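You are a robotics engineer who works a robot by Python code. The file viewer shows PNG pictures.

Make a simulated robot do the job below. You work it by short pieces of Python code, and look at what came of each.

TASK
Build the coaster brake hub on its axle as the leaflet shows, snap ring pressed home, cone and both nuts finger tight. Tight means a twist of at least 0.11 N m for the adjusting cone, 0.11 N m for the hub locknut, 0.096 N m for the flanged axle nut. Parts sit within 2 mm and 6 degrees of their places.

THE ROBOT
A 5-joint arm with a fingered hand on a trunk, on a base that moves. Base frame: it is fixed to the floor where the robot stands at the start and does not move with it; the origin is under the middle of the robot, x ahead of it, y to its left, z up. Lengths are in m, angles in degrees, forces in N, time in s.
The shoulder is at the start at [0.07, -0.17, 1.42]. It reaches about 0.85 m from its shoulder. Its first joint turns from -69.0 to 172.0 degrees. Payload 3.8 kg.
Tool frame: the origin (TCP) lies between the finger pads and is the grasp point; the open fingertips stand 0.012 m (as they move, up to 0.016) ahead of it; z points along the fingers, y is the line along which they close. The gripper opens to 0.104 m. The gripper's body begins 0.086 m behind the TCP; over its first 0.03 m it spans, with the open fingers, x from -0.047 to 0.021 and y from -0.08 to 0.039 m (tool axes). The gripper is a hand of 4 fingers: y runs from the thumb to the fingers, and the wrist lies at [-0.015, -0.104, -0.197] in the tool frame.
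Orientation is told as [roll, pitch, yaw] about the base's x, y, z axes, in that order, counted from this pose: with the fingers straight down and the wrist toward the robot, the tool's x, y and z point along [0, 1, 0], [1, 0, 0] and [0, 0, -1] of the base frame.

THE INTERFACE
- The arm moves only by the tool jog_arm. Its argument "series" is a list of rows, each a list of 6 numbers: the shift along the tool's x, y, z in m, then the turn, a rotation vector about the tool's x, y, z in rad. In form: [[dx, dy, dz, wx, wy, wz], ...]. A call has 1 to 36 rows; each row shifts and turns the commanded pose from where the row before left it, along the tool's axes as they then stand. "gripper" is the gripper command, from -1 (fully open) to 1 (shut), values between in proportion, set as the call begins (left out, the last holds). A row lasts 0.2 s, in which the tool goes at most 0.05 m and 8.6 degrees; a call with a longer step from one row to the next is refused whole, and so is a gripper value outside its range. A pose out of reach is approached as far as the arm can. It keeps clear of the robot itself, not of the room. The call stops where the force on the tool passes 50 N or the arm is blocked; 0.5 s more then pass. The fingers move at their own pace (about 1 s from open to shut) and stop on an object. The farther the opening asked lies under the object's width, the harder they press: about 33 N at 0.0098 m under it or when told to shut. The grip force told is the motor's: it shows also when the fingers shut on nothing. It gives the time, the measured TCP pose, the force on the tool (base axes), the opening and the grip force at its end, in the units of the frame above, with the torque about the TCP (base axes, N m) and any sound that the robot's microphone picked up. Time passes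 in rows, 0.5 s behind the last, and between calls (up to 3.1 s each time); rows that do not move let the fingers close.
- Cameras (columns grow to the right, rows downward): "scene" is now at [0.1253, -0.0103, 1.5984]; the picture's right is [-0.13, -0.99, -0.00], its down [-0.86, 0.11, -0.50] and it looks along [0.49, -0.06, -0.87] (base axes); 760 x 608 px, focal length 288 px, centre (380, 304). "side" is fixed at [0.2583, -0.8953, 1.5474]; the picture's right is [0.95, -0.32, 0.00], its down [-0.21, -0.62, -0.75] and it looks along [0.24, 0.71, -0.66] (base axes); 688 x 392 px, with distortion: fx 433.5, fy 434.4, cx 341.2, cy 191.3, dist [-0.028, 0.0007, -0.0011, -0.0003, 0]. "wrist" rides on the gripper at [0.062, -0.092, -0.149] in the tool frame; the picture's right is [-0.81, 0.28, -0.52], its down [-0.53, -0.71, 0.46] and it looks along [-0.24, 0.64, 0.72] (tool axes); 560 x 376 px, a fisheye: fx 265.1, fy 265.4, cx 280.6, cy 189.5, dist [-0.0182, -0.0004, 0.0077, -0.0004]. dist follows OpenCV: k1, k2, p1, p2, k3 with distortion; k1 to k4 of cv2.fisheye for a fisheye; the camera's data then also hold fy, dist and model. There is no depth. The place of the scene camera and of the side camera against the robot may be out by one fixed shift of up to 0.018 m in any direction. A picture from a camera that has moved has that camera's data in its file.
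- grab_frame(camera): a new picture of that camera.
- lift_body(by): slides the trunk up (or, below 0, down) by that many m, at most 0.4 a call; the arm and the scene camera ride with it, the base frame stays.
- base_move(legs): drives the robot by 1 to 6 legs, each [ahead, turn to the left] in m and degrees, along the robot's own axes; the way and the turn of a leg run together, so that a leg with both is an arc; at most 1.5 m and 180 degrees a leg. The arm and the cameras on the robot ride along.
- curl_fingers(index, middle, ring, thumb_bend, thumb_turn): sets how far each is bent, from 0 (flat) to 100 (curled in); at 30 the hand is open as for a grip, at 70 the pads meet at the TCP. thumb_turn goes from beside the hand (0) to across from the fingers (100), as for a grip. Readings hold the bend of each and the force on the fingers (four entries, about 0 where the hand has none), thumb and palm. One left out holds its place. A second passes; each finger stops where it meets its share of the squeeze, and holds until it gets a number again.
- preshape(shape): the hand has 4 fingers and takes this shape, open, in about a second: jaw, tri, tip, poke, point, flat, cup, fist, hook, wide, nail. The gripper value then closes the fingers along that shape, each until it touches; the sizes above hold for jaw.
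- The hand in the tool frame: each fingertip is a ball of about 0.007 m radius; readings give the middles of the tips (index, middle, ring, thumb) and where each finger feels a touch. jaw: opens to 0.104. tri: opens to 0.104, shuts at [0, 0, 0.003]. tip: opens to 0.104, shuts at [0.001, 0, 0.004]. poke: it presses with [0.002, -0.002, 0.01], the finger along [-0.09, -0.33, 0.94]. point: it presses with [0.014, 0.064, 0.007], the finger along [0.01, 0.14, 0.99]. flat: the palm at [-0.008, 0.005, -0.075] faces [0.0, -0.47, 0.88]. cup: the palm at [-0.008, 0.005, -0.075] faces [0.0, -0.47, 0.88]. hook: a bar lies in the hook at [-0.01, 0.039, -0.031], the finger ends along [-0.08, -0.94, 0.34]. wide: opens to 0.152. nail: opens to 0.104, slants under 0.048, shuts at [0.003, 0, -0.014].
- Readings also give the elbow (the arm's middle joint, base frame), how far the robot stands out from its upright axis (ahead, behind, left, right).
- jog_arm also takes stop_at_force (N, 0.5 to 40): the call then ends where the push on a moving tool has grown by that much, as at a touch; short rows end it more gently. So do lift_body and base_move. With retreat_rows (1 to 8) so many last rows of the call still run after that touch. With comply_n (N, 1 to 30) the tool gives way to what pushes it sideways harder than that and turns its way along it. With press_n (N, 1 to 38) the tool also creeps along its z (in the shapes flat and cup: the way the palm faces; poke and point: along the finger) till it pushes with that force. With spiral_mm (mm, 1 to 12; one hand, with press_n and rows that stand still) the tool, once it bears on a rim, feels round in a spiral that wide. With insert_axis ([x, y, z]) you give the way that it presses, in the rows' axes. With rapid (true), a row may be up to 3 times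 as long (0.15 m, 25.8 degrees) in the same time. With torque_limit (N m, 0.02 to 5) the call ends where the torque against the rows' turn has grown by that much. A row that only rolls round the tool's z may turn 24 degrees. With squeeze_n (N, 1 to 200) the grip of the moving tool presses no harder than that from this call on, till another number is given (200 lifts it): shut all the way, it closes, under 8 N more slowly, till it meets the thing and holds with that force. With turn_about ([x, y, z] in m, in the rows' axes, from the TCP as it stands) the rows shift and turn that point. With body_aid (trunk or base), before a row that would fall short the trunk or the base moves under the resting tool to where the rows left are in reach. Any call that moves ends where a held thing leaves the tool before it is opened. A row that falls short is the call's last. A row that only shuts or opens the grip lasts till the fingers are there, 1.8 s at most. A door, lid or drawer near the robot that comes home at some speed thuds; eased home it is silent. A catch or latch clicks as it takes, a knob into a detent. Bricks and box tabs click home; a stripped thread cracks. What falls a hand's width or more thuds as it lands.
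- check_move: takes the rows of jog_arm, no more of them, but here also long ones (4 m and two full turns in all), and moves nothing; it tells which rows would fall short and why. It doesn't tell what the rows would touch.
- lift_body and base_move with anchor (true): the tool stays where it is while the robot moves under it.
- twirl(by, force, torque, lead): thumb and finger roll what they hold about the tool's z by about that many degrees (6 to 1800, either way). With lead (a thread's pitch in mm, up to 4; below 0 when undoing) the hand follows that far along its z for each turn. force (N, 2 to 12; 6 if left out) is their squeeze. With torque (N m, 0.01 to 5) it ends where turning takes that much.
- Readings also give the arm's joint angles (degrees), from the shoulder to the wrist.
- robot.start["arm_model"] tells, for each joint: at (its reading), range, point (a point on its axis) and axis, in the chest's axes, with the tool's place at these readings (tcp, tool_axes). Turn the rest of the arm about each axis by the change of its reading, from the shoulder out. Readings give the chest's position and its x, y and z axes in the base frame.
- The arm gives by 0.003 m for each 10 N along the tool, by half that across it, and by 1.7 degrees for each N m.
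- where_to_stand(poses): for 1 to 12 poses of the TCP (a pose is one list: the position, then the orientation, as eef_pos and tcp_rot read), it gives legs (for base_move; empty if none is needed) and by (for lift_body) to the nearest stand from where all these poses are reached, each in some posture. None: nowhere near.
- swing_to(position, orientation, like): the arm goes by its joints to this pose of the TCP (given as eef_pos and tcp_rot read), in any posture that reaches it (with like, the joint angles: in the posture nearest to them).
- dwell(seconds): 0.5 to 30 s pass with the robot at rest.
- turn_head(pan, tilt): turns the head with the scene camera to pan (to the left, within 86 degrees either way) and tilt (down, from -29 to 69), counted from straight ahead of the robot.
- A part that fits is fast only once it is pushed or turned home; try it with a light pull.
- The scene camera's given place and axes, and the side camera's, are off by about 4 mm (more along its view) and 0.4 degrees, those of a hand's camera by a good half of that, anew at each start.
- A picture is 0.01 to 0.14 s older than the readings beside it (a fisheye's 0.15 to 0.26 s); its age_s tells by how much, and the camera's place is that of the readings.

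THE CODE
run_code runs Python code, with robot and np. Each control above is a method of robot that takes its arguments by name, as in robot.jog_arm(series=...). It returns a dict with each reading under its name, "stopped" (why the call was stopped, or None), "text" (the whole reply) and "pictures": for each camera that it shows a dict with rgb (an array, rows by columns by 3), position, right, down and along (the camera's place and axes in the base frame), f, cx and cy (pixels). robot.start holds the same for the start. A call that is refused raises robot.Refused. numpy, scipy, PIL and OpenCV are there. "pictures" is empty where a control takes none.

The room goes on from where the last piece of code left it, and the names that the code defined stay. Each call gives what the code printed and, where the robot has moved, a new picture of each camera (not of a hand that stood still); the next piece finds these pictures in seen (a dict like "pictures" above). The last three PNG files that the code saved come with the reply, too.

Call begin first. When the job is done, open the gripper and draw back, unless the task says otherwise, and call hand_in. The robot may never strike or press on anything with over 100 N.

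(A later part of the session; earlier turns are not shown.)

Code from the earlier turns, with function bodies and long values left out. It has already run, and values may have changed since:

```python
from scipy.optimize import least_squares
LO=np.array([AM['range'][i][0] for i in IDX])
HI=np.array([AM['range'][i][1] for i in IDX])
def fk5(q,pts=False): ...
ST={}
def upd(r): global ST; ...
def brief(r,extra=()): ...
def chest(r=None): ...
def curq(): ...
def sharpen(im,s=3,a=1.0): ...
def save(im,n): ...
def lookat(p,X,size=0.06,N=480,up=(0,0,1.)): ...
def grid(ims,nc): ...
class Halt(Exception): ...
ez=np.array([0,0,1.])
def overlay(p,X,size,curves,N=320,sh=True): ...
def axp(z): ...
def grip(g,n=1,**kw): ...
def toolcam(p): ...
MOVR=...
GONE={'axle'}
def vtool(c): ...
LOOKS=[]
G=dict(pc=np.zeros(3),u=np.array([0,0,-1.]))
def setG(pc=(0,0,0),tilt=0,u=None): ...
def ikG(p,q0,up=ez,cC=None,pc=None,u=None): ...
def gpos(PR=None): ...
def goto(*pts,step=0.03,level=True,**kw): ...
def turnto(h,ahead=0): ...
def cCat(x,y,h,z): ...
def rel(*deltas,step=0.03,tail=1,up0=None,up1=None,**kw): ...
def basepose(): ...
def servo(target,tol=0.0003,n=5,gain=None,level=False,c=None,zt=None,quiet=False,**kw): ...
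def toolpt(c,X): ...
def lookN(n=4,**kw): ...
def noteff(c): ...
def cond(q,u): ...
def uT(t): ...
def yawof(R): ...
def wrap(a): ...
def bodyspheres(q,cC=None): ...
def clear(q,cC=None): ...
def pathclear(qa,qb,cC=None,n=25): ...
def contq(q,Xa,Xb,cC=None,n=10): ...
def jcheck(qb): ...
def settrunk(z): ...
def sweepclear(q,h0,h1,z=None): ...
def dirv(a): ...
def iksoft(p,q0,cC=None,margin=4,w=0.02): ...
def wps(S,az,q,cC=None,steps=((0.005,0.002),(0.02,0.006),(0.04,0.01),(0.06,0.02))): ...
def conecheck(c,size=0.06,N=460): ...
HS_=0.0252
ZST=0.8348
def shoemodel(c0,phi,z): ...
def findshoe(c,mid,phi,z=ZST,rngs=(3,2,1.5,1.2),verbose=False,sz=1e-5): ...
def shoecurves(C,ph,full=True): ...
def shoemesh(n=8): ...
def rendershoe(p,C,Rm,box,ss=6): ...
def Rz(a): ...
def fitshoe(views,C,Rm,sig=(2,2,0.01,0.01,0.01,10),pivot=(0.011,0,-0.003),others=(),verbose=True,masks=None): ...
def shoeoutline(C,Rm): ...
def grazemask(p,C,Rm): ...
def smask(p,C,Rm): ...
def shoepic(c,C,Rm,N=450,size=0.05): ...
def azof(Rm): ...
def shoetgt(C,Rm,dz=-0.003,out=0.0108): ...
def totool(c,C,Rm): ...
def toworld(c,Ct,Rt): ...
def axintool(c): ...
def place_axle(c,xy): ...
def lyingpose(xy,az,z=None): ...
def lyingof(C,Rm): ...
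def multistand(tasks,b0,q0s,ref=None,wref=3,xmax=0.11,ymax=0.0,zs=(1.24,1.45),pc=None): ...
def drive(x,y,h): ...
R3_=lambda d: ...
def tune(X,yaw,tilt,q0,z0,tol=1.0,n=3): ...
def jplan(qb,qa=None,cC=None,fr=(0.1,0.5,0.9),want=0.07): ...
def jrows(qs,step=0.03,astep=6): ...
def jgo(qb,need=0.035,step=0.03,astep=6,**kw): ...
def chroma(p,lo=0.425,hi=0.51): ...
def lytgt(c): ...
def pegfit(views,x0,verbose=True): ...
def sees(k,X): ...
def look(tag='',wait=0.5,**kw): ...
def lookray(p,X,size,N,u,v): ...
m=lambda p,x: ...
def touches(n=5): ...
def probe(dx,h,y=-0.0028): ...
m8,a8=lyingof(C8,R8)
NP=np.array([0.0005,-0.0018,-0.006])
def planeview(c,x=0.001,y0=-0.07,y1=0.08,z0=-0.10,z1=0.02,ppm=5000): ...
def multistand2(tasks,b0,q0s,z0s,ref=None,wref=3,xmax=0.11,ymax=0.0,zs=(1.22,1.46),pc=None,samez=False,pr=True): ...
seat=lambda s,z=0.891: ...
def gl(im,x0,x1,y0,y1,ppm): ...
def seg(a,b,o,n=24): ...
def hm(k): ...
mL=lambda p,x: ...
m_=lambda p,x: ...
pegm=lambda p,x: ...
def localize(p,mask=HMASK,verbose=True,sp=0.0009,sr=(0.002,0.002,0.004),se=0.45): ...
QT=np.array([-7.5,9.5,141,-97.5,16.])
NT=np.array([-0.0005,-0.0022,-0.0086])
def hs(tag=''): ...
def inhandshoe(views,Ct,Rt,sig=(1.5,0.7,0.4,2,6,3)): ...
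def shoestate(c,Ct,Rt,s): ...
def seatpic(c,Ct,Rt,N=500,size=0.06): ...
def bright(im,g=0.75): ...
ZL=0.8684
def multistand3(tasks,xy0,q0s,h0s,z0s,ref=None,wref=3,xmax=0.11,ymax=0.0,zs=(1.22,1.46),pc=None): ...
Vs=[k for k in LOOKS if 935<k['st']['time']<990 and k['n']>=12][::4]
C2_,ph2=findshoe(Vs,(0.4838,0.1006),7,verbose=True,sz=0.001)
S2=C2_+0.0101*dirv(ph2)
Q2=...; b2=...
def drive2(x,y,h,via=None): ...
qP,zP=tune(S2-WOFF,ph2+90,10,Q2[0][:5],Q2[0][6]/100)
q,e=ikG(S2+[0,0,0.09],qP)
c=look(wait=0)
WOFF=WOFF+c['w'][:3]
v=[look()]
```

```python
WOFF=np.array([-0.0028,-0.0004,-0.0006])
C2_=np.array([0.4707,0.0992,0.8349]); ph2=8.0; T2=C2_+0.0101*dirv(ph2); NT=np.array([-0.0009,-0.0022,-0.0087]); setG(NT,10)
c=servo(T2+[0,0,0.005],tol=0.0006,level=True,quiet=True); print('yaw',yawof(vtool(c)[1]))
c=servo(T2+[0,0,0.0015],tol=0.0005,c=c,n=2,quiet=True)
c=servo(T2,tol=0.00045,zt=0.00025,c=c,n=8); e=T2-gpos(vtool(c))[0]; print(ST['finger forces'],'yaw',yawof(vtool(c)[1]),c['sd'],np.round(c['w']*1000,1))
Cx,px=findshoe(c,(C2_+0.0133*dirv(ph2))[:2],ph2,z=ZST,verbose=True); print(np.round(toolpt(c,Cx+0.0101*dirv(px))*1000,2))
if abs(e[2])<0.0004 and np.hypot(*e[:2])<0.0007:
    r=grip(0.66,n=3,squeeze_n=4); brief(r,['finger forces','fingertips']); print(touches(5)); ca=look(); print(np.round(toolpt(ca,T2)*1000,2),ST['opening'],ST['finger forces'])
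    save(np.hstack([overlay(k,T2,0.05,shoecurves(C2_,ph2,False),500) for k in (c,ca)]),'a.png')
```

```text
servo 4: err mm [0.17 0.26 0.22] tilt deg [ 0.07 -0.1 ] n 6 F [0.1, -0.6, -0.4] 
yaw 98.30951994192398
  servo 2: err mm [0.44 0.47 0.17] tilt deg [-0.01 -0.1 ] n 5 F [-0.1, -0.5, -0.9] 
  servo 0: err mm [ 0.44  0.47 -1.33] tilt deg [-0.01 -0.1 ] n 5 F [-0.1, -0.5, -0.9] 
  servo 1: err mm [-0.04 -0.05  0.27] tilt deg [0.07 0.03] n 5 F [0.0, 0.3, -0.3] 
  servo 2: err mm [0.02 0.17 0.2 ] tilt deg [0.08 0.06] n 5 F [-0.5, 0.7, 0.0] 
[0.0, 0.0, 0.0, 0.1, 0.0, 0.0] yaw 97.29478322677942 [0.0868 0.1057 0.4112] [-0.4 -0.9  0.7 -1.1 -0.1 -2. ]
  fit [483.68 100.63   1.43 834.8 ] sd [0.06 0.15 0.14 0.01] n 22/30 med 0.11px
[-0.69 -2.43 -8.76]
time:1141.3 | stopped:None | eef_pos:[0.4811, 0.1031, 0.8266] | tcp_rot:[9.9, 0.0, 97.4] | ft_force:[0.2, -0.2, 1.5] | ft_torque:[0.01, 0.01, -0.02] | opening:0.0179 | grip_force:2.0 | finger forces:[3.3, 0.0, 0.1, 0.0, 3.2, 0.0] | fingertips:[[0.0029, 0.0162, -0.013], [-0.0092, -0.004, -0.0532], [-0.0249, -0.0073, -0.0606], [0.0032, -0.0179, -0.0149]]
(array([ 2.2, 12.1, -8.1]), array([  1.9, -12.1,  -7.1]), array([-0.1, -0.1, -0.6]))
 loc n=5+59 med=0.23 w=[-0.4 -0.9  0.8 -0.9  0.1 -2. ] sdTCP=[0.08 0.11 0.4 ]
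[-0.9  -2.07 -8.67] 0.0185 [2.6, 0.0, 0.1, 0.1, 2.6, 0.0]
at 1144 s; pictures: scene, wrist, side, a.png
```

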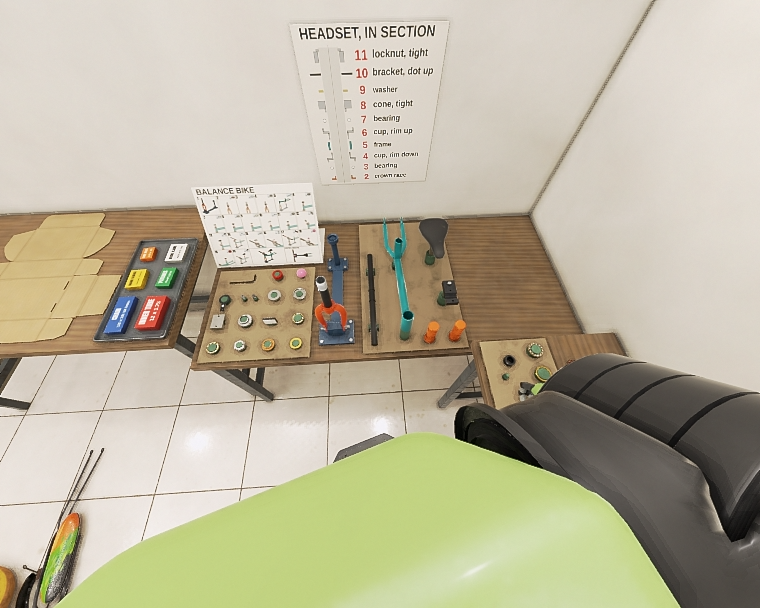

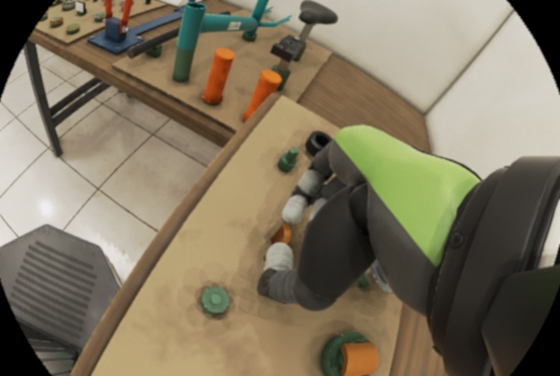

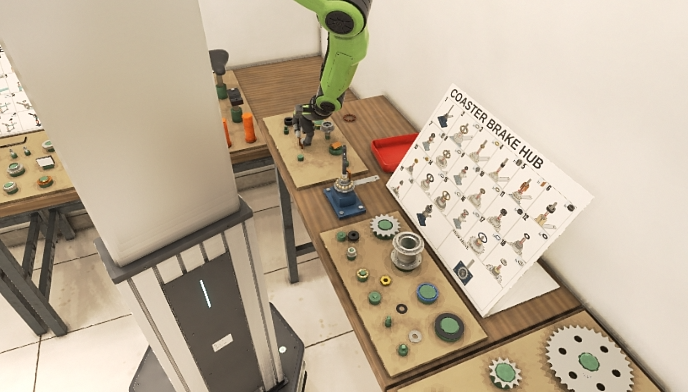

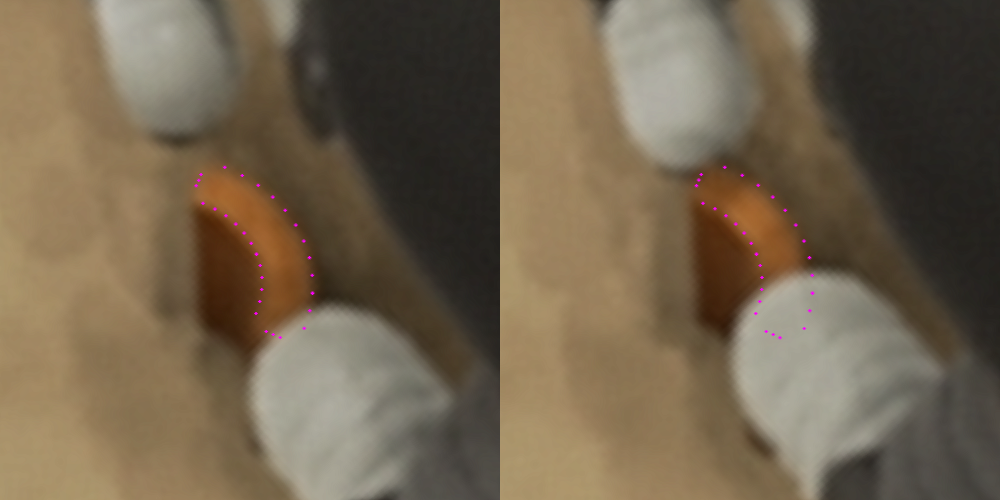

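```python
grip(0.75,n=2,squeeze_n=4); rel((0,0,0.0025),step=0.0012); rel(-0.005*dirv(ph2),0.005*dirv(ph2),step=0.005); rel(-0.005*dirv(ph2+90),0.005*dirv(ph2+90),step=0.005)
cb=look(); hs(); print(touches(4))
bx,by,bh=basepose(); q=curq(); z=1.48
plan=[(None,(0.478,0.10,0.90)),(95,(0.47,0.12,0.98)),(75,(0.47,0.10,1.03)),(50,(0.52,-0.05,1.03)),(25,(0.523,-0.205,1.0))]
h=bh
for h2,X in plan:
    if h2 is not None: print('  turn',h2,min(min(clear(q,cCat(bx,by,t,z)).values()) for t in np.linspace(h,h2,8))); h=h2
    cC=cCat(bx,by,h,z); P,R=fk5(q); X0=cC[0]+cC[1]@(P+R@G['pc']); cs=[]
    for t in np.linspace(0,1,9): q,e=ikG(X0*(1-t)+np.array(X)*t,q,cC=cC); cs.append((cond(q,G['u']),e,min(clear(q,cC).values())))
    print(np.round(X0,3),'->',X,np.round(q),'yaw',round(yawof(cC[1]@fk5(q)[1])),'max cond,e',np.round(np.max(cs,0)[:2],3),'clear',round(np.min(cs,0)[2],3))
save(np.hstack([overlay(k,gpos(vtool(k))[0]-[0,0,0.006],0.05,shoecurves(C2_+gpos(vtool(k))[0]-T2,ph2,True),440) for k in (ca,cb)]),'a.png')
```

```text
loc n=6+62 med=0.20 w=[ 0.9 -1.   0.6 -0.7 -1.1 -3.2] sdTCP=[0.08 0.1  0.34]
 open 0.0174 ff 3.6 3.6 touch [[2.5, 12.5, -7.2], [2.3, -12.1, -7.3]] q [-53.  44.  80.  12.  60.]
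(array([ 2.1, 11.8, -6.6]), array([  2. , -11.8,  -7.7]), array([-0. ,  0. ,  0.2]))
[0.484 0.102 0.874] -> (0.478, 0.1, 0.9) [-58.  50.  84.  14.  58.] yaw 107 max cond,e [4.062 0.   ] clear 0.032
  turn 95 0.04883123027458172
[ 0.532 -0.     0.9  ] -> (0.47, 0.12, 0.98) [-57.  68. 107.  -7.  71.] yaw 98 max cond,e [12.905  0.   ] clear 0.06
  turn 75 0.07611571576221272
[ 0.545 -0.019  0.98 ] -> (0.47, 0.1, 1.03) [-27.  28. 129. -69.  59.] yaw 40 max cond,e [17.898  0.   ] clear 0.076
  turn 50 0.07879004245632432
[ 0.547 -0.075  1.03 ] -> (0.52, -0.05, 1.03) [-26.  20. 130. -69.  47.] yaw 21 max cond,e [4.453 0.   ] clear 0.079
  turn 25 0.05768633503099562
[ 0.529 -0.232  1.03 ] -> (0.523, -0.205, 1.0) [-25.  13. 125. -63.  36.] yaw 2 max cond,e [4.233 0.   ] clear 0.059
at 1150 s; pictures: scene, wrist, side, a.png
```

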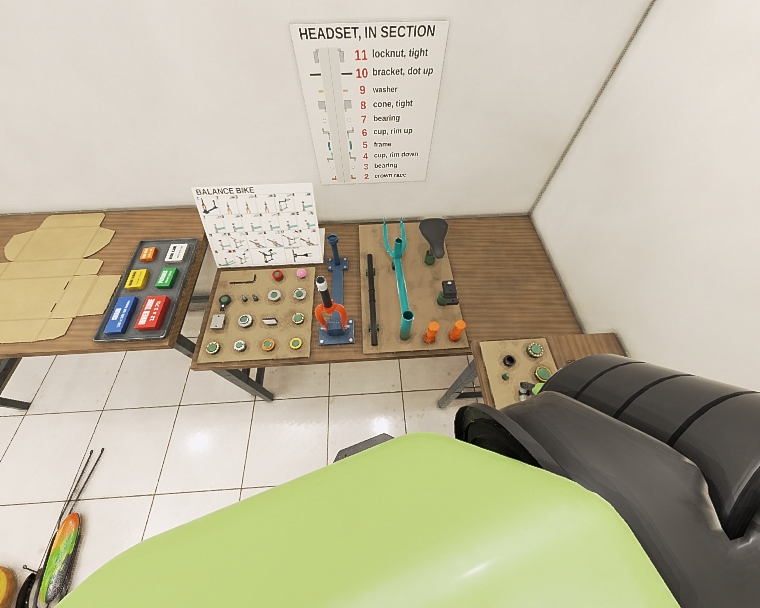

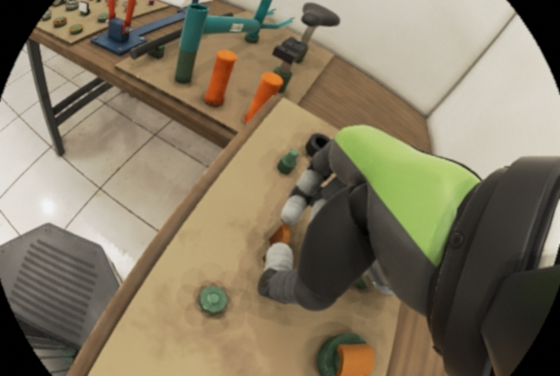

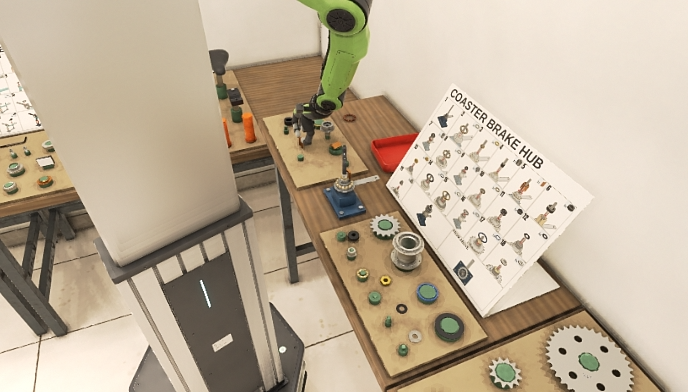

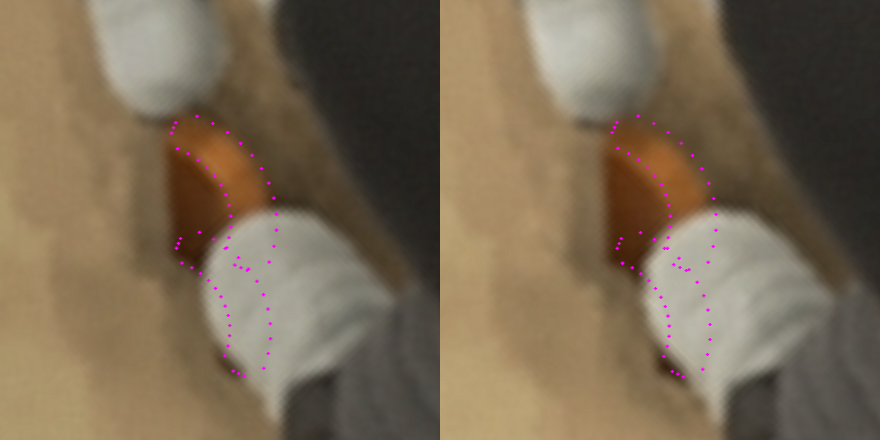

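```python
def simplan(plan,z,q=None,h=None,pr=True):
    bx,by,bh=basepose(); q=curq() if q is None else q; h=bh if h is None else h; worst=[0,0,1]
    for h2,X in plan:
        if h2 is not None:
            m=min(min(clear(q,cCat(bx,by,t,z)).values()) for t in np.linspace(h,h2,8)); h=h2; worst[2]=min(worst[2],m)
        cC=cCat(bx,by,h,z); P,R=fk5(q); X0=cC[0]+cC[1]@(P+R@G['pc']); cs=[]
        for t in np.linspace(0,1,9): q,e=ikG(X0*(1-t)+np.array(X)*t,q,cC=cC); cs.append((cond(q,G['u']),e,min(clear(q,cC).values())))
        a=np.max(cs,0); worst=[max(worst[0],a[0]),max(worst[1],a[1]),min(worst[2],np.min(cs,0)[2])]
        if pr: print(h2,np.round(X0,3),'->',X,np.round(q),'yaw',round(yawof(cC[1]@fk5(q)[1])),'cond,e',np.round(a[:2],3),'clear',round(np.min(cs,0)[2],3))
    return worst
plan=[(None,(0.478,0.10,0.895)),(95,(0.47,0.12,0.895)),(76,(0.48,0.14,0.895)),(57,(0.49,0.09,0.90)),(None,(0.49,0.07,1.02)),(26,(0.523,-0.205,1.02))]
w=simplan(plan,1.48); print(w)
if w[0]<9 and w[1]<1e-4 and w[2]>0.025:
    rel((0,0,0.01),step=0.004); settrunk(1.48)
    for h2,X in plan:
        if h2 is not None: turnto(h2); assert not ST['stopped'],ST['stopped']
        goto(X,step=0.014); hs(str(h2))
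        if h2==95: cg=look()
```

```text
None [0.484 0.102 0.874] -> (0.478, 0.1, 0.895) [-57.  49.  84.  13.  58.] yaw 105 cond,e [3.923 0.   ] clear 0.032
95 [ 0.532 -0.     0.895] -> (0.47, 0.12, 0.895) [-41.  38.  98. -23.  65.] yaw 67 cond,e [4.108 0.   ] clear 0.041
76 [ 0.542 -0.011  0.895] -> (0.48, 0.14, 0.895) [-18.  18.  97. -43.  44.] yaw 46 cond,e [3.703 0.   ] clear 0.027
57 [0.558 0.004 0.895] -> (0.49, 0.09, 0.9) [-12.   4.  96. -46.  23.] yaw 40 cond,e [3.54 0.  ] clear 0.032
None [0.49 0.09 0.9 ] -> (0.49, 0.07, 1.02) [-16.   8. 123. -70.  28.] yaw 37 cond,e [3.427 0.   ] clear 0.037
26 [ 0.556 -0.157  1.02 ] -> (0.523, -0.205, 1.02) [-25.  15. 129. -67.  39.] yaw 1 cond,e [4.006 0.   ] clear 0.047
[np.float64(4.107535233007816), np.float64(9.969846422498644e-09), np.float64(0.02068054192859186)]
at 1150 s; pictures: none, as the robot has not moved
```

```python
plan=[(None,(0.478,0.10,0.895)),(95,(0.47,0.12,0.905)),(76,(0.475,0.135,0.925)),(57,(0.485,0.08,0.93)),(None,(0.49,0.07,1.03)),(26,(0.523,-0.205,1.03))]
w=simplan(plan,1.48); print(w)
if w[0]<9 and w[1]<1e-4 and w[2]>0.025:
    rel((0,0,0.01),step=0.004); settrunk(1.48)
    for h2,X in plan:
        if h2 is not None: turnto(h2); assert not ST['stopped'],ST['stopped']
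        if h2==95: cg=look()
        goto(X,step=0.014); hs(str(h2))
    Ct,Rt=totool(ca,C2_,Rz(ph2)); Ct1,Rt1=inhandshoe([cg],Ct,Rt); print(np.round((Ct1+Rt1@[0.0101,0,0])*1000,2),np.round(Rt1,3),basepose())
    save(shoepic(cg,*toworld(cg,Ct1,Rt1),400,0.05),'a.png')
```

```text
None [0.484 0.102 0.874] -> (0.478, 0.1, 0.895) [-57.  49.  84.  13.  58.] yaw 105 cond,e [3.923 0.   ] clear 0.032
95 [ 0.532 -0.     0.895] -> (0.47, 0.12, 0.905) [-42.  40. 100. -23.  67.] yaw 68 cond,e [4.306 0.   ] clear 0.045
76 [ 0.542 -0.011  0.905] -> (0.475, 0.135, 0.925) [-20.  19. 104. -49.  46.] yaw 46 cond,e [3.936 0.   ] clear 0.048
57 [0.552 0.001 0.925] -> (0.485, 0.08, 0.93) [-15.   5. 105. -51.  24.] yaw 39 cond,e [3.472 0.   ] clear 0.063
None [0.485 0.08  0.93 ] -> (0.49, 0.07, 1.03) [-15.   8. 125. -72.  29.] yaw 36 cond,e [3.496 0.   ] clear 0.066
26 [ 0.556 -0.157  1.03 ] -> (0.523, -0.205, 1.03) [-25.  16. 131. -69.  40.] yaw 1 cond,e [4.112 0.   ] clear 0.057
[np.float64(4.305821738448288), np.float64(9.969846422498644e-09), np.float64(0.03196277555305246)]
None open 0.0174 ff 3.4 3.5 touch [[1.6, 11.9, -7.3], [2.6, -12.2, -7.5]] q [-57.  49.  84.  13.  57.]
 loc n=14+84 med=0.53 w=[-0.9  0.6  0.1 -0.4 -1.2 -1.9] sdTCP=[0.15 0.17 0.26]
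95 open 0.0173 ff 3.5 3.6 touch [[2.5, 11.8, -6.1], [2.0, -11.3, -6.6]] q [-42.  40. 100. -24.  66.]
76 open 0.0173 ff 3.5 3.3 touch [[1.4, 11.7, -6.6], [1.5, -11.9, -7.5]] q [-21.  19. 105. -49.  46.]
57 open 0.0172 ff 3.4 3.4 touch [[3.3, 12.0, -6.9], [2.6, -12.6, -8.5]] q [-15.   4. 104. -52.  23.]
None open 0.0172 ff 3.3 3.3 touch [[3.1, 12.2, -6.8], [2.4, -12.4, -6.4]] q [-15.   7. 125. -72.  28.]
26 open 0.0173 ff 3.2 3.3 touch [[3.2, 11.9, -7.2], [1.5, -11.6, -7.1]] q [-25.  15. 131. -68.  39.]
   shoe fit [-0.93 -1.24 -0.38  1.59 -0.94  0.77] sd [0.19 0.39 0.37 1.16 0.67 0.91] cost 224.8
   shoe fit [ 0.05 -0.16 -0.05  0.61  0.21  0.38] sd [0.15 0.23 0.19 0.79 0.65 0.91] cost 150.0
[-0.11 -3.56 -8.09] [[-0.982  0.039  0.187]
 [ 0.032  0.999 -0.039]
 [-0.188 -0.032 -0.982]] (np.float64(0.113), np.float64(-0.1628), np.float64(25.89885120689485))
at 1171 s; pictures: scene, wrist, side, a.png
```

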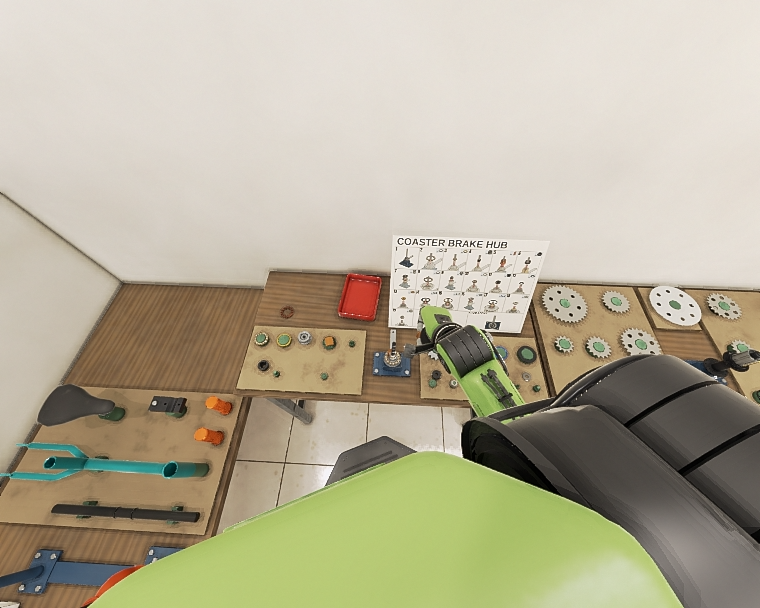

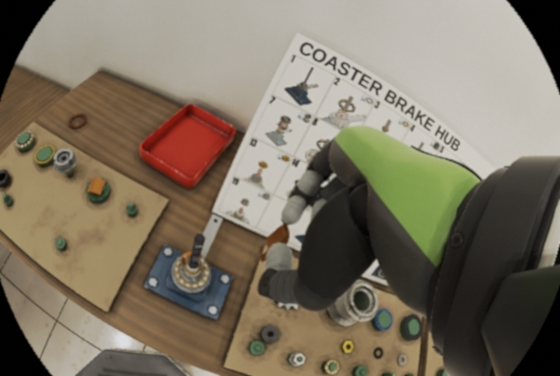

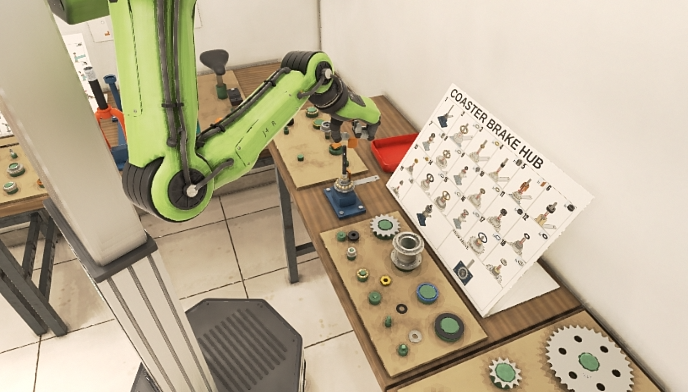

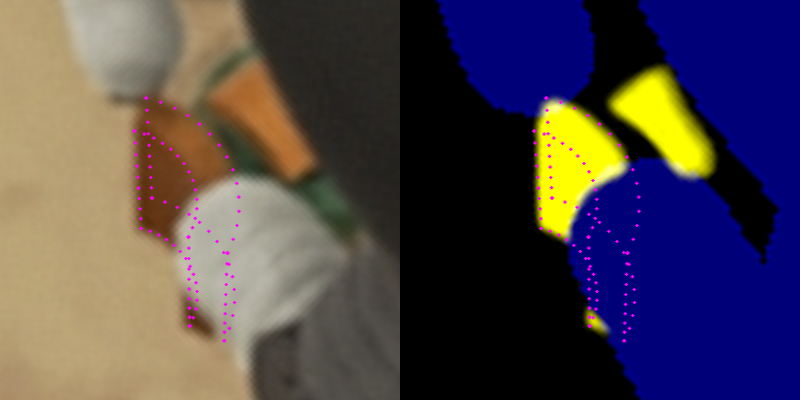

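```python
GONE.add('shoe2')
Rt5=Rt1.copy(); pc5=np.array([-0.0002,-0.0022,-0.0083]); Ct5=pc5-Rt5@[0.0101,0,0]
lam=np.radians(4.5); setG(pc5,u=Rt5@[-np.sin(lam),0,np.cos(lam)]); print(G)
def azat(z,X,q0,Rt):
    cC=cCat(*basepose(),z); q,e=ikG(X,q0,cC=cC); return q,e,azof(cC[1]@fk5(q)[1]@Rt)
for z in (1.40,1.43,1.46,1.48): q,e,a=azat(z,seat(272.5,0.895)-WOFF,curq(),Rt5); print(z,np.round(q),round(e,4),round(a,1),round(clear(q,cCat(*basepose(),z))['axle'],3))
```

```text
{'pc': array([-0.0002, -0.0022, -0.0083]), 'u': array([ 0.2634, -0.0414, -0.9638])}
1.4 [-21.   6. 118. -60.  35.] 0.0 272.3 0.007
1.43 [-21.   5. 112. -54.  34.] 0.0 272.6 0.007
1.46 [-20.   5. 105. -48.  33.] 0.0 273.0 0.007
1.48 [-19.   5. 101. -44.  33.] 0.0 273.1 0.007
at 1171 s; pictures: none, as the robot has not moved
```

```python
s_=272.5; X=axp(0.878)+0.008*dirv(s_)
settrunk(1.45); goto(seat(s_,0.96)+0.045*dirv(s_)-WOFF,step=0.014); c=look(); WOFF[:2]+=c['w'][:2]
goto(seat(s_,0.902)+0.032*dirv(s_)-WOFF,step=0.012); c=look(); hs()
c=servo(seat(s_,0.8975)+0.018*dirv(s_),tol=0.0008,level=True,c=c,quiet=True); shoestate(c,Ct5,Rt5,s_); ims=[seatpic(c,Ct5,Rt5,500,0.07)]; conecheck(c)
c=servo(seat(s_,0.8968)+0.007*dirv(s_),tol=0.0005,zt=0.0004,c=c,step=0.003,quiet=True); shoestate(c,Ct5,Rt5,s_); ims.append(seatpic(c,Ct5,Rt5,500,0.055)); conecheck(c); hs()
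save(np.hstack(ims),'a.png')
```

```text
loc n=106+8 med=0.34 w=[ 2.   0.4 -0.   0.   0.7  1.1] sdTCP=[0.1  0.1  0.13]
 loc n=126+68 med=0.30 w=[ 1.1 -0.3  0.8  1.2  0.9  2.1] sdTCP=[0.06 0.06 0.1 ]
 open 0.0173 ff 3.3 3.3 touch [[2.9, 12.0, -6.7], [2.5, -12.1, -7.5]] q [-23.  10. 110. -50.  40.]
  servo 1: err mm [ 0.2   0.51 -0.37] tilt deg [0.11 0.  ] n 127 F [0.1, 0.1, -0.6] 
   top(rad,lat) [18.54  0.03] bottom [16.56  0.03] lowest 4.01 az err -1.4 lean 4.5 side -0.0 F [0.1, 0.1, -0.6] 3.2 3.1
 flange off [0.06 0.03] 25.13 axle side off [-0.05  4.51]
  servo 2: err mm [-0.14  0.26 -0.28] tilt deg [ 0.07 -0.11] n 123 F [0.3, 0.1, -0.6] 
   top(rad,lat) [7.3  0.18] bottom [5.28 0.16] lowest 3.21 az err -0.3 lean 4.6 side 0.0 F [0.3, 0.1, -0.6] 3.1 3.1
 flange off [0.09 0.06] 25.26 axle side off [-0.01  4.52]
 open 0.0174 ff 3.1 3.1 touch [[2.3, 11.1, -6.6], [2.8, -11.5, -6.9]] q [-22.   6. 108. -49.  35.]
at 1180 s; pictures: scene, wrist, side, a.png
```

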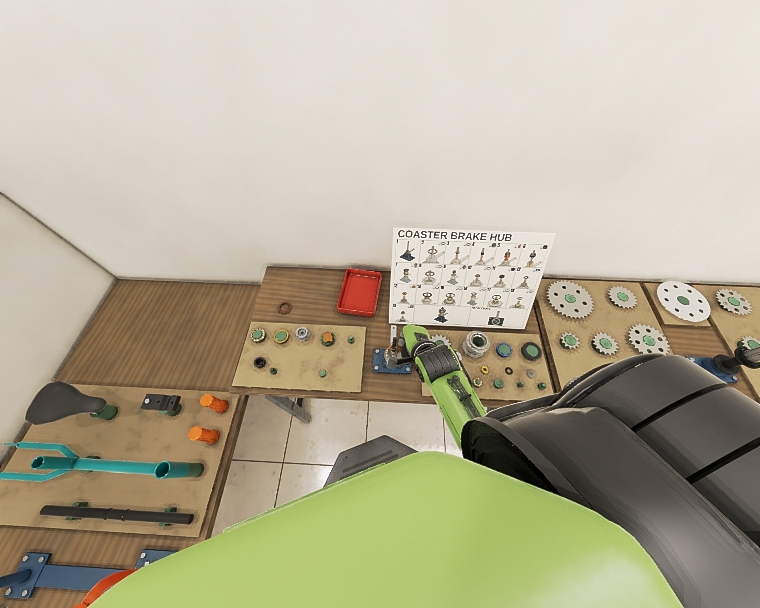

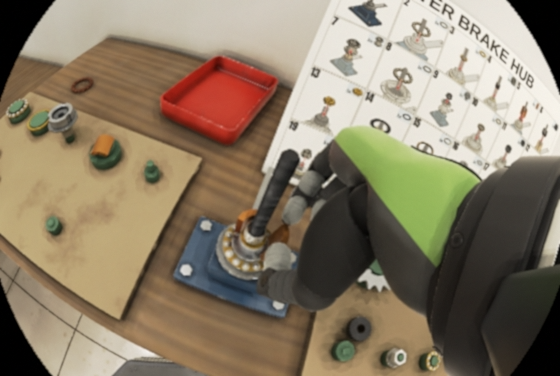

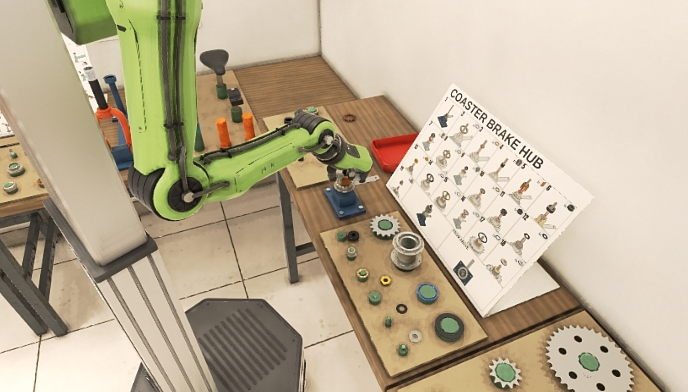

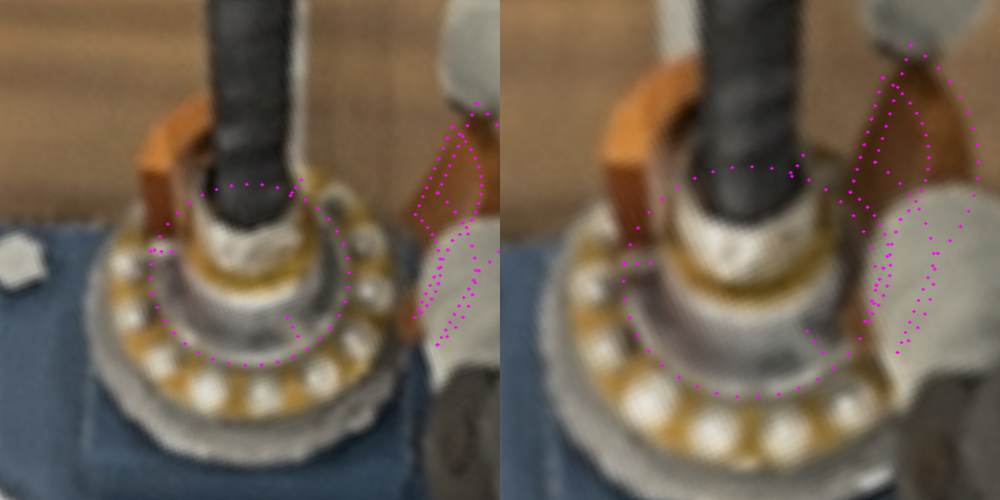

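```python
def toolview(k,X,size=0.05,N=330,curves=()):
    t=toolcam(k); t2=dict(t); F=np.diag([1.,-1,-1])
    for key in ('position','right','down','along'): t2[key]=F@np.array(t[key])
    return bright(overlay(t2,F@np.array(X),size,[np.atleast_2d(c_)@F for c_ in curves],N))
seq=[ca,cb,cg]+[k for k in LOOKS[-8:]][:5]
save(grid([toolview(k,pc5+[0,0,0.008],0.05,330,shoeoutline(Ct5,Rt5)) for k in seq],4),'a.png')
print([k['st']['time'] for k in seq])
```

```text
[1144.4, 1148.0, 1155.2, 1144.4, 1148.0, 1155.2, 1173.8, 1175.8]
at 1180 s; pictures: a.png
```

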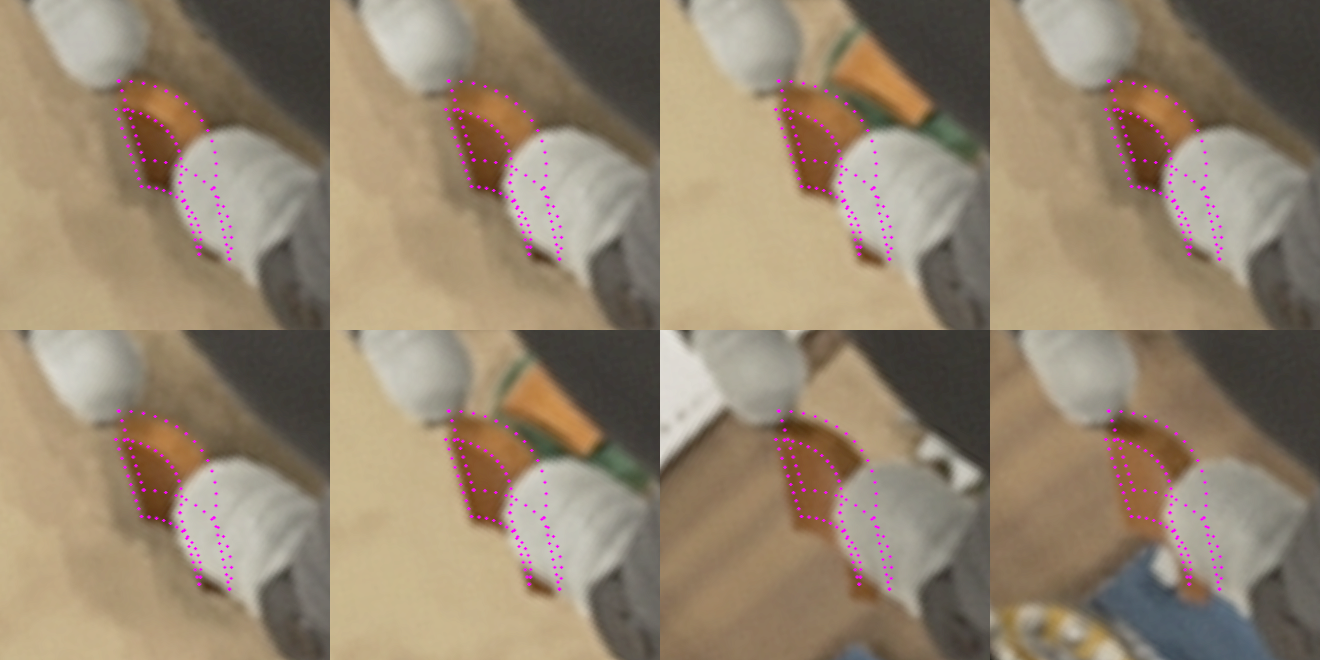

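```python
p=gpos(vtool(c))[0]; e=seat(s_,0.8968)+0.0022*dirv(s_)-p
rel(e,step=0.003); c=look(verbose=False); shoestate(c,Ct5,Rt5,s_); ims=[bright(overlay(c,X,0.045,shoeoutline(*toworld(c,Ct5,Rt5)),420))]
for z in (0.8958,0.8950,0.8943,0.8936,0.893):
    p=gpos(vtool(c))[0]; e=seat(s_,z)+0.0008*dirv(s_)-p
    rel((e[0]*0.75,e[1]*0.75,min(e[2],0)),step=0.002); c=look(verbose=False); shoestate(c,Ct5,Rt5,s_); print('    ',round(gpos(vtool(c))[0][2],4),ST['mean force'],ST.get('touch'))
    ims.append(bright(overlay(c,X,0.045,shoeoutline(*toworld(c,Ct5,Rt5)),420)))
    if ST['mean force'][2]>0.55: break
save(grid(ims,3),'a.png')
```

```text
top(rad,lat) [1.87 0.03] bottom [-0.18 -0.03] lowest 3.02 az err 0.3 lean 4.7 side 0.1 F [-0.3, 0.1, -0.6] 3.7 3.7
   top(rad,lat) [0.56 0.84] bottom [-1.5   0.77] lowest 1.73 az err 0.3 lean 4.7 side 0.2 F [-0.6, -0.1, -1.2] 3.7 3.8
     0.8956 [-0.25, -0.39, -0.4] [[0.0017, 0.012, -0.0068], None, None, [0.0018, -0.012, -0.0076]]
   top(rad,lat) [0.76 0.11] bottom [-1.31  0.06] lowest 1.55 az err 0.3 lean 4.7 side 0.1 F [0.2, -0.8, -1.1] 3.8 3.7
     0.8954 [-0.42, 0.08, 0.02] [[0.0021, 0.0117, -0.0068], None, None, [0.002, -0.012, -0.0082]]
   top(rad,lat) [0.92 0.09] bottom [-1.15  0.03] lowest 0.93 az err 0.3 lean 4.7 side 0.1 F [0.4, -0.7, 1.7] 4.1 4.4
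     0.8948 [-0.29, 0.23, 1.24] [[0.0014, 0.0122, -0.007], None, None, [0.0022, -0.0122, -0.0081]]
at 1184 s; pictures: scene, wrist, side, a.png
```

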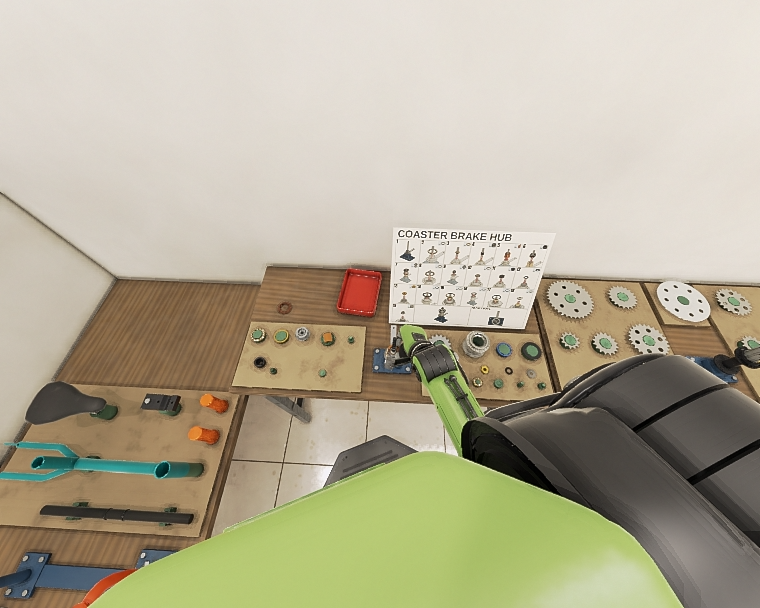

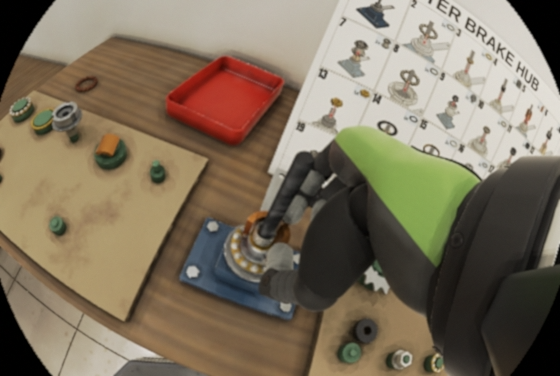

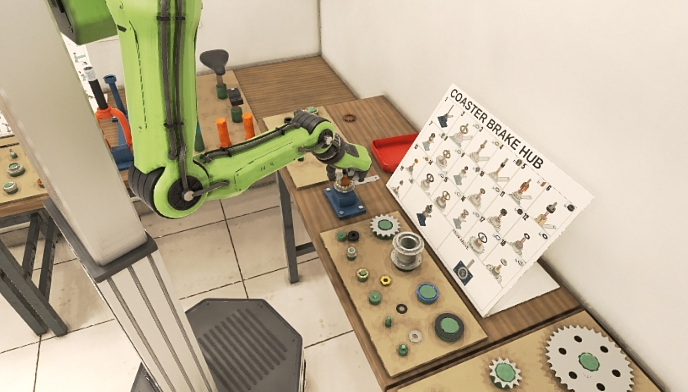

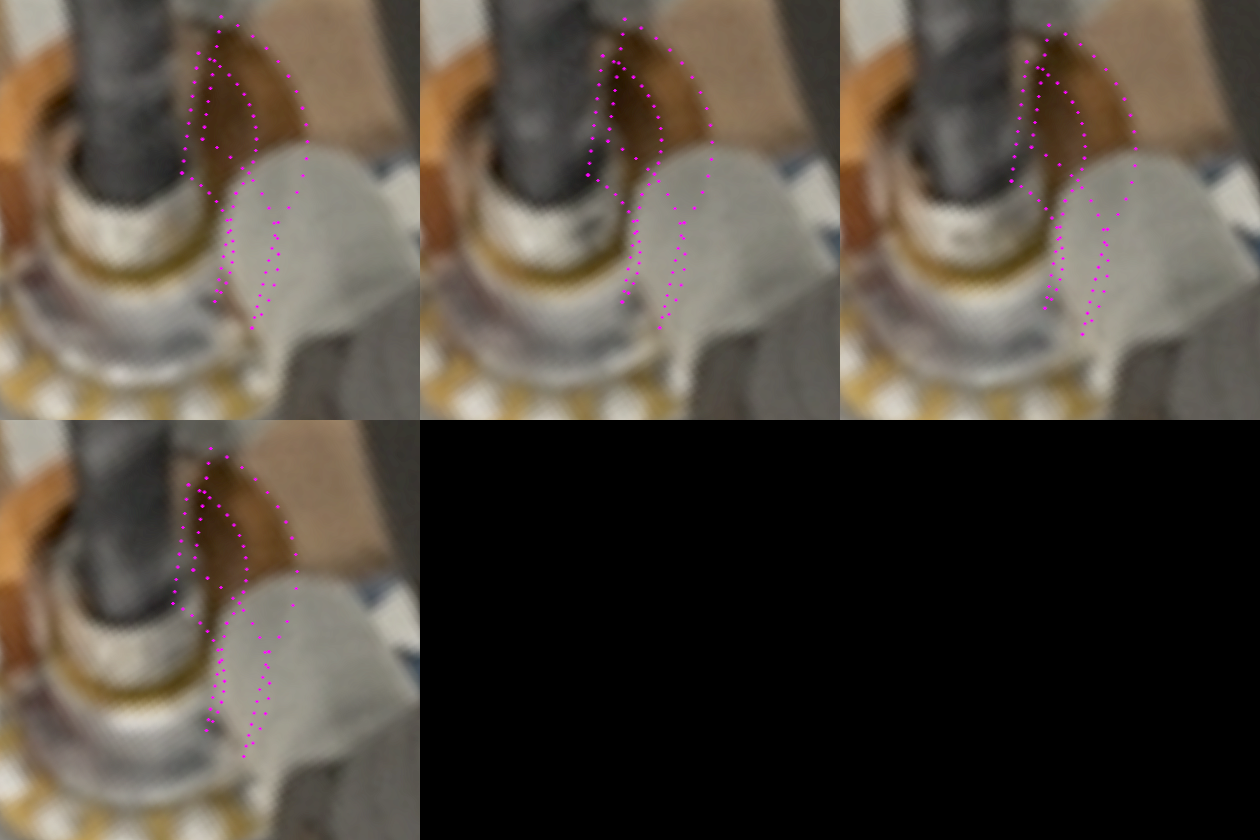

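```python
rel(-0.0007*dirv(s_)); c=look(verbose=False); shoestate(c,Ct5,Rt5,s_)
grip(0.5,n=2); print(ST['finger forces'])
rel((0,0,0.006),step=0.002); rel(0.025*dirv(s_)+[0,0,0.006],step=0.006); c2=lookN(3)
def seatcheck(c,seats=(32.5,272.5,152.5),N=520,size=0.055):
    cur=[]
    for s in seats:
        Cs,ps=findshoe(c,(axp(0)+0.0133*dirv(s))[:2],s,z=ZL+HS_,verbose=True); d=Cs+0.0133*dirv(ps)-axp(0)-0.0133*dirv(s)
        print(s,'radial',round(d@dirv(s)*1000,2),'lateral',round(d@dirv(s+90)*1000,2),'az',round(ps%360,1)); cur+=shoeoutline(axp(ZL+HS_),Rz(s))
    return np.hstack([bright(sharpen(lookat(c,axp(0.882),size,N),3)),bright(overlay(c,axp(0.882),size,cur,N))])
save(seatcheck(c2,(32.5,272.5)),'a.png')
```

```text
top(rad,lat) [ 0.42 -0.18] bottom [-1.59 -0.2 ] lowest 0.99 az err 0.7 lean 4.6 side 0.1 F [-0.5, -0.7, 0.2] 3.9 3.9
[0.0, 0.0, 0.1, 0.0, 0.0, 0.1]
  fit [ 534.23 -140.05    6.29  893.6 ] sd [0.16 0.18 0.29 0.01] n 15/30 med 0.09px
32.5 radial 0.5 lateral 0.06 az 36.1
  fit [ 522.44 -160.73   46.97  893.6 ] sd [0.15 0.06 0.13 0.01] n 28/30 med 0.12px
272.5 radial -0.1 lateral -0.76 az 269.1
at 1190 s; pictures: scene, wrist, side, a.png
```

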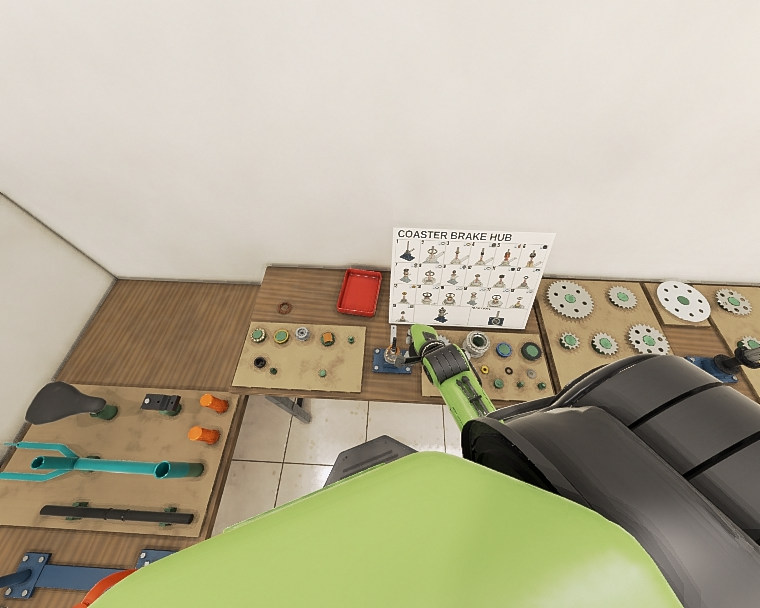

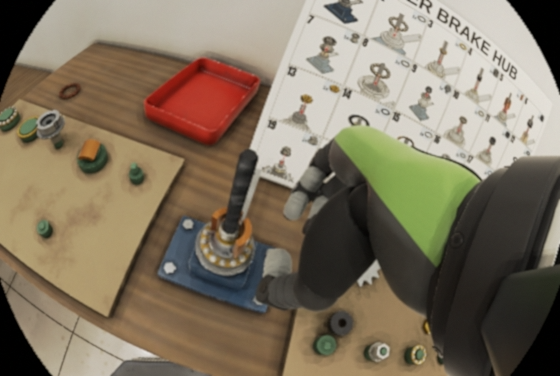

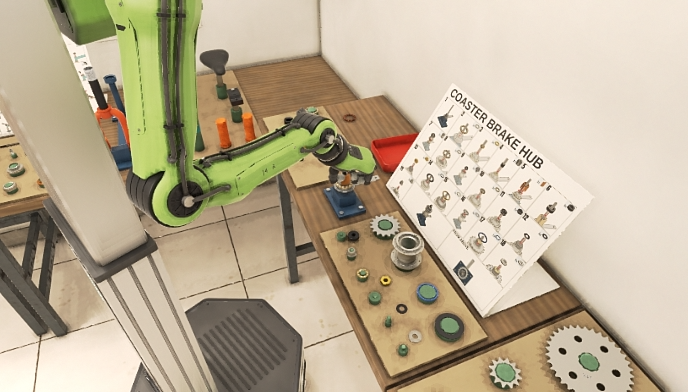

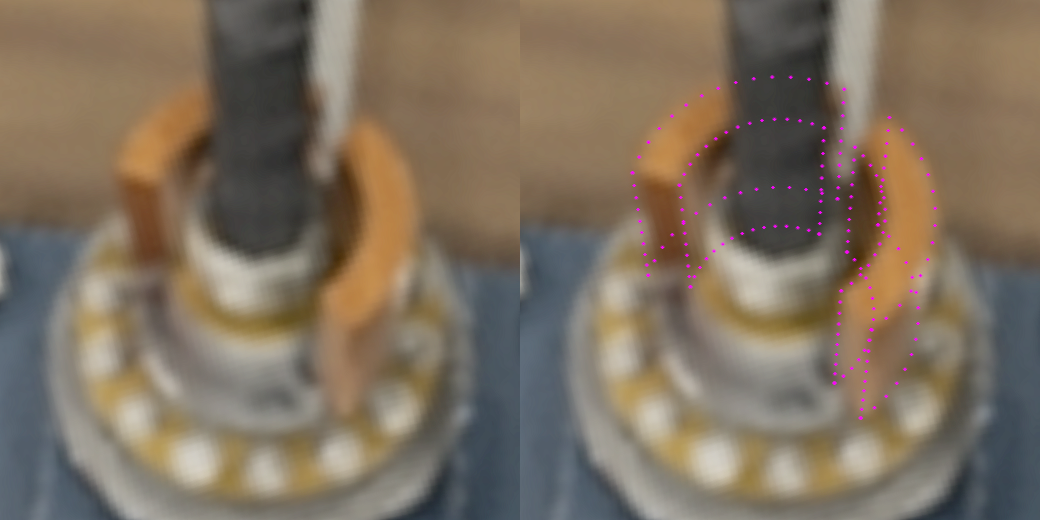

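```python
setG(NP,10); rel(0.02*dirv(s_)+[0,0,0.03],step=0.015); goto((0.50,-0.21,1.04))
SPOT=np.array([0.482,-0.012,0.8096])
for az in (0,-10):
    print('az',az)
    b3,Q3=multistand3([(np.r_[m8[:2],0.8285],19.4,2,uT(0)),(SPOT,az,2,uT(0)),(SPOT+0.007*dirv(az)+[0,0,0.0033],az+90,2,uT(35)),(seat(152.5,0.889),62.5,2,uT(-52))],(0.09,-0.13),
      [[-13,26,100,-58,46],[-35,40,115,-60,70],[-52,55,65,50,90],[-23,5,113,-31,-60]],[50,55,110,20],[1.38,1.32,1.3,1.38],ref=(0.113,-0.163))
```

```text
az 0
spot [-0.1   -0.109] cost 18.3
   q [ 26.  11.  62. -52.  17.] h 37.4 z 1.347 yaw 19.4 cond 5.3 {'driver': 0.037}
   q [-12.  36.  96. -68.  71.] h 58.4 z 1.335 yaw 0.1 cond 5.1 {}
   q [-59.  73.  43.  78.  91.] h 86.8 z 1.22 yaw 89.9 cond 4.6 {'axle': 0.005}
   q [  3.   5.  85. -27. -59.] h 19.2 z 1.396 yaw 62.6 cond 3.8 {'axle': 0.011}
az -10
spot [-0.12 -0.08] cost 18.5
   q [ 32.   6.  56. -51.   9.] h 29.5 z 1.329 yaw 19.3 cond 6.0 {'driver': 0.037}
   q [-10.  36.  93. -72.  77.] h 56.6 z 1.333 yaw -9.9 cond 5.7 {}
   q [-55.  73.  42.  75.  95.] h 82.1 z 1.22 yaw 80.0 cond 4.2 {'axle': -0.013}
   q [ -1.  18.  89. -28. -44.] h 26.3 z 1.383 yaw 62.5 cond 3.7 {'axle': 0.011}
at 1192 s; pictures: scene, wrist, side
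```

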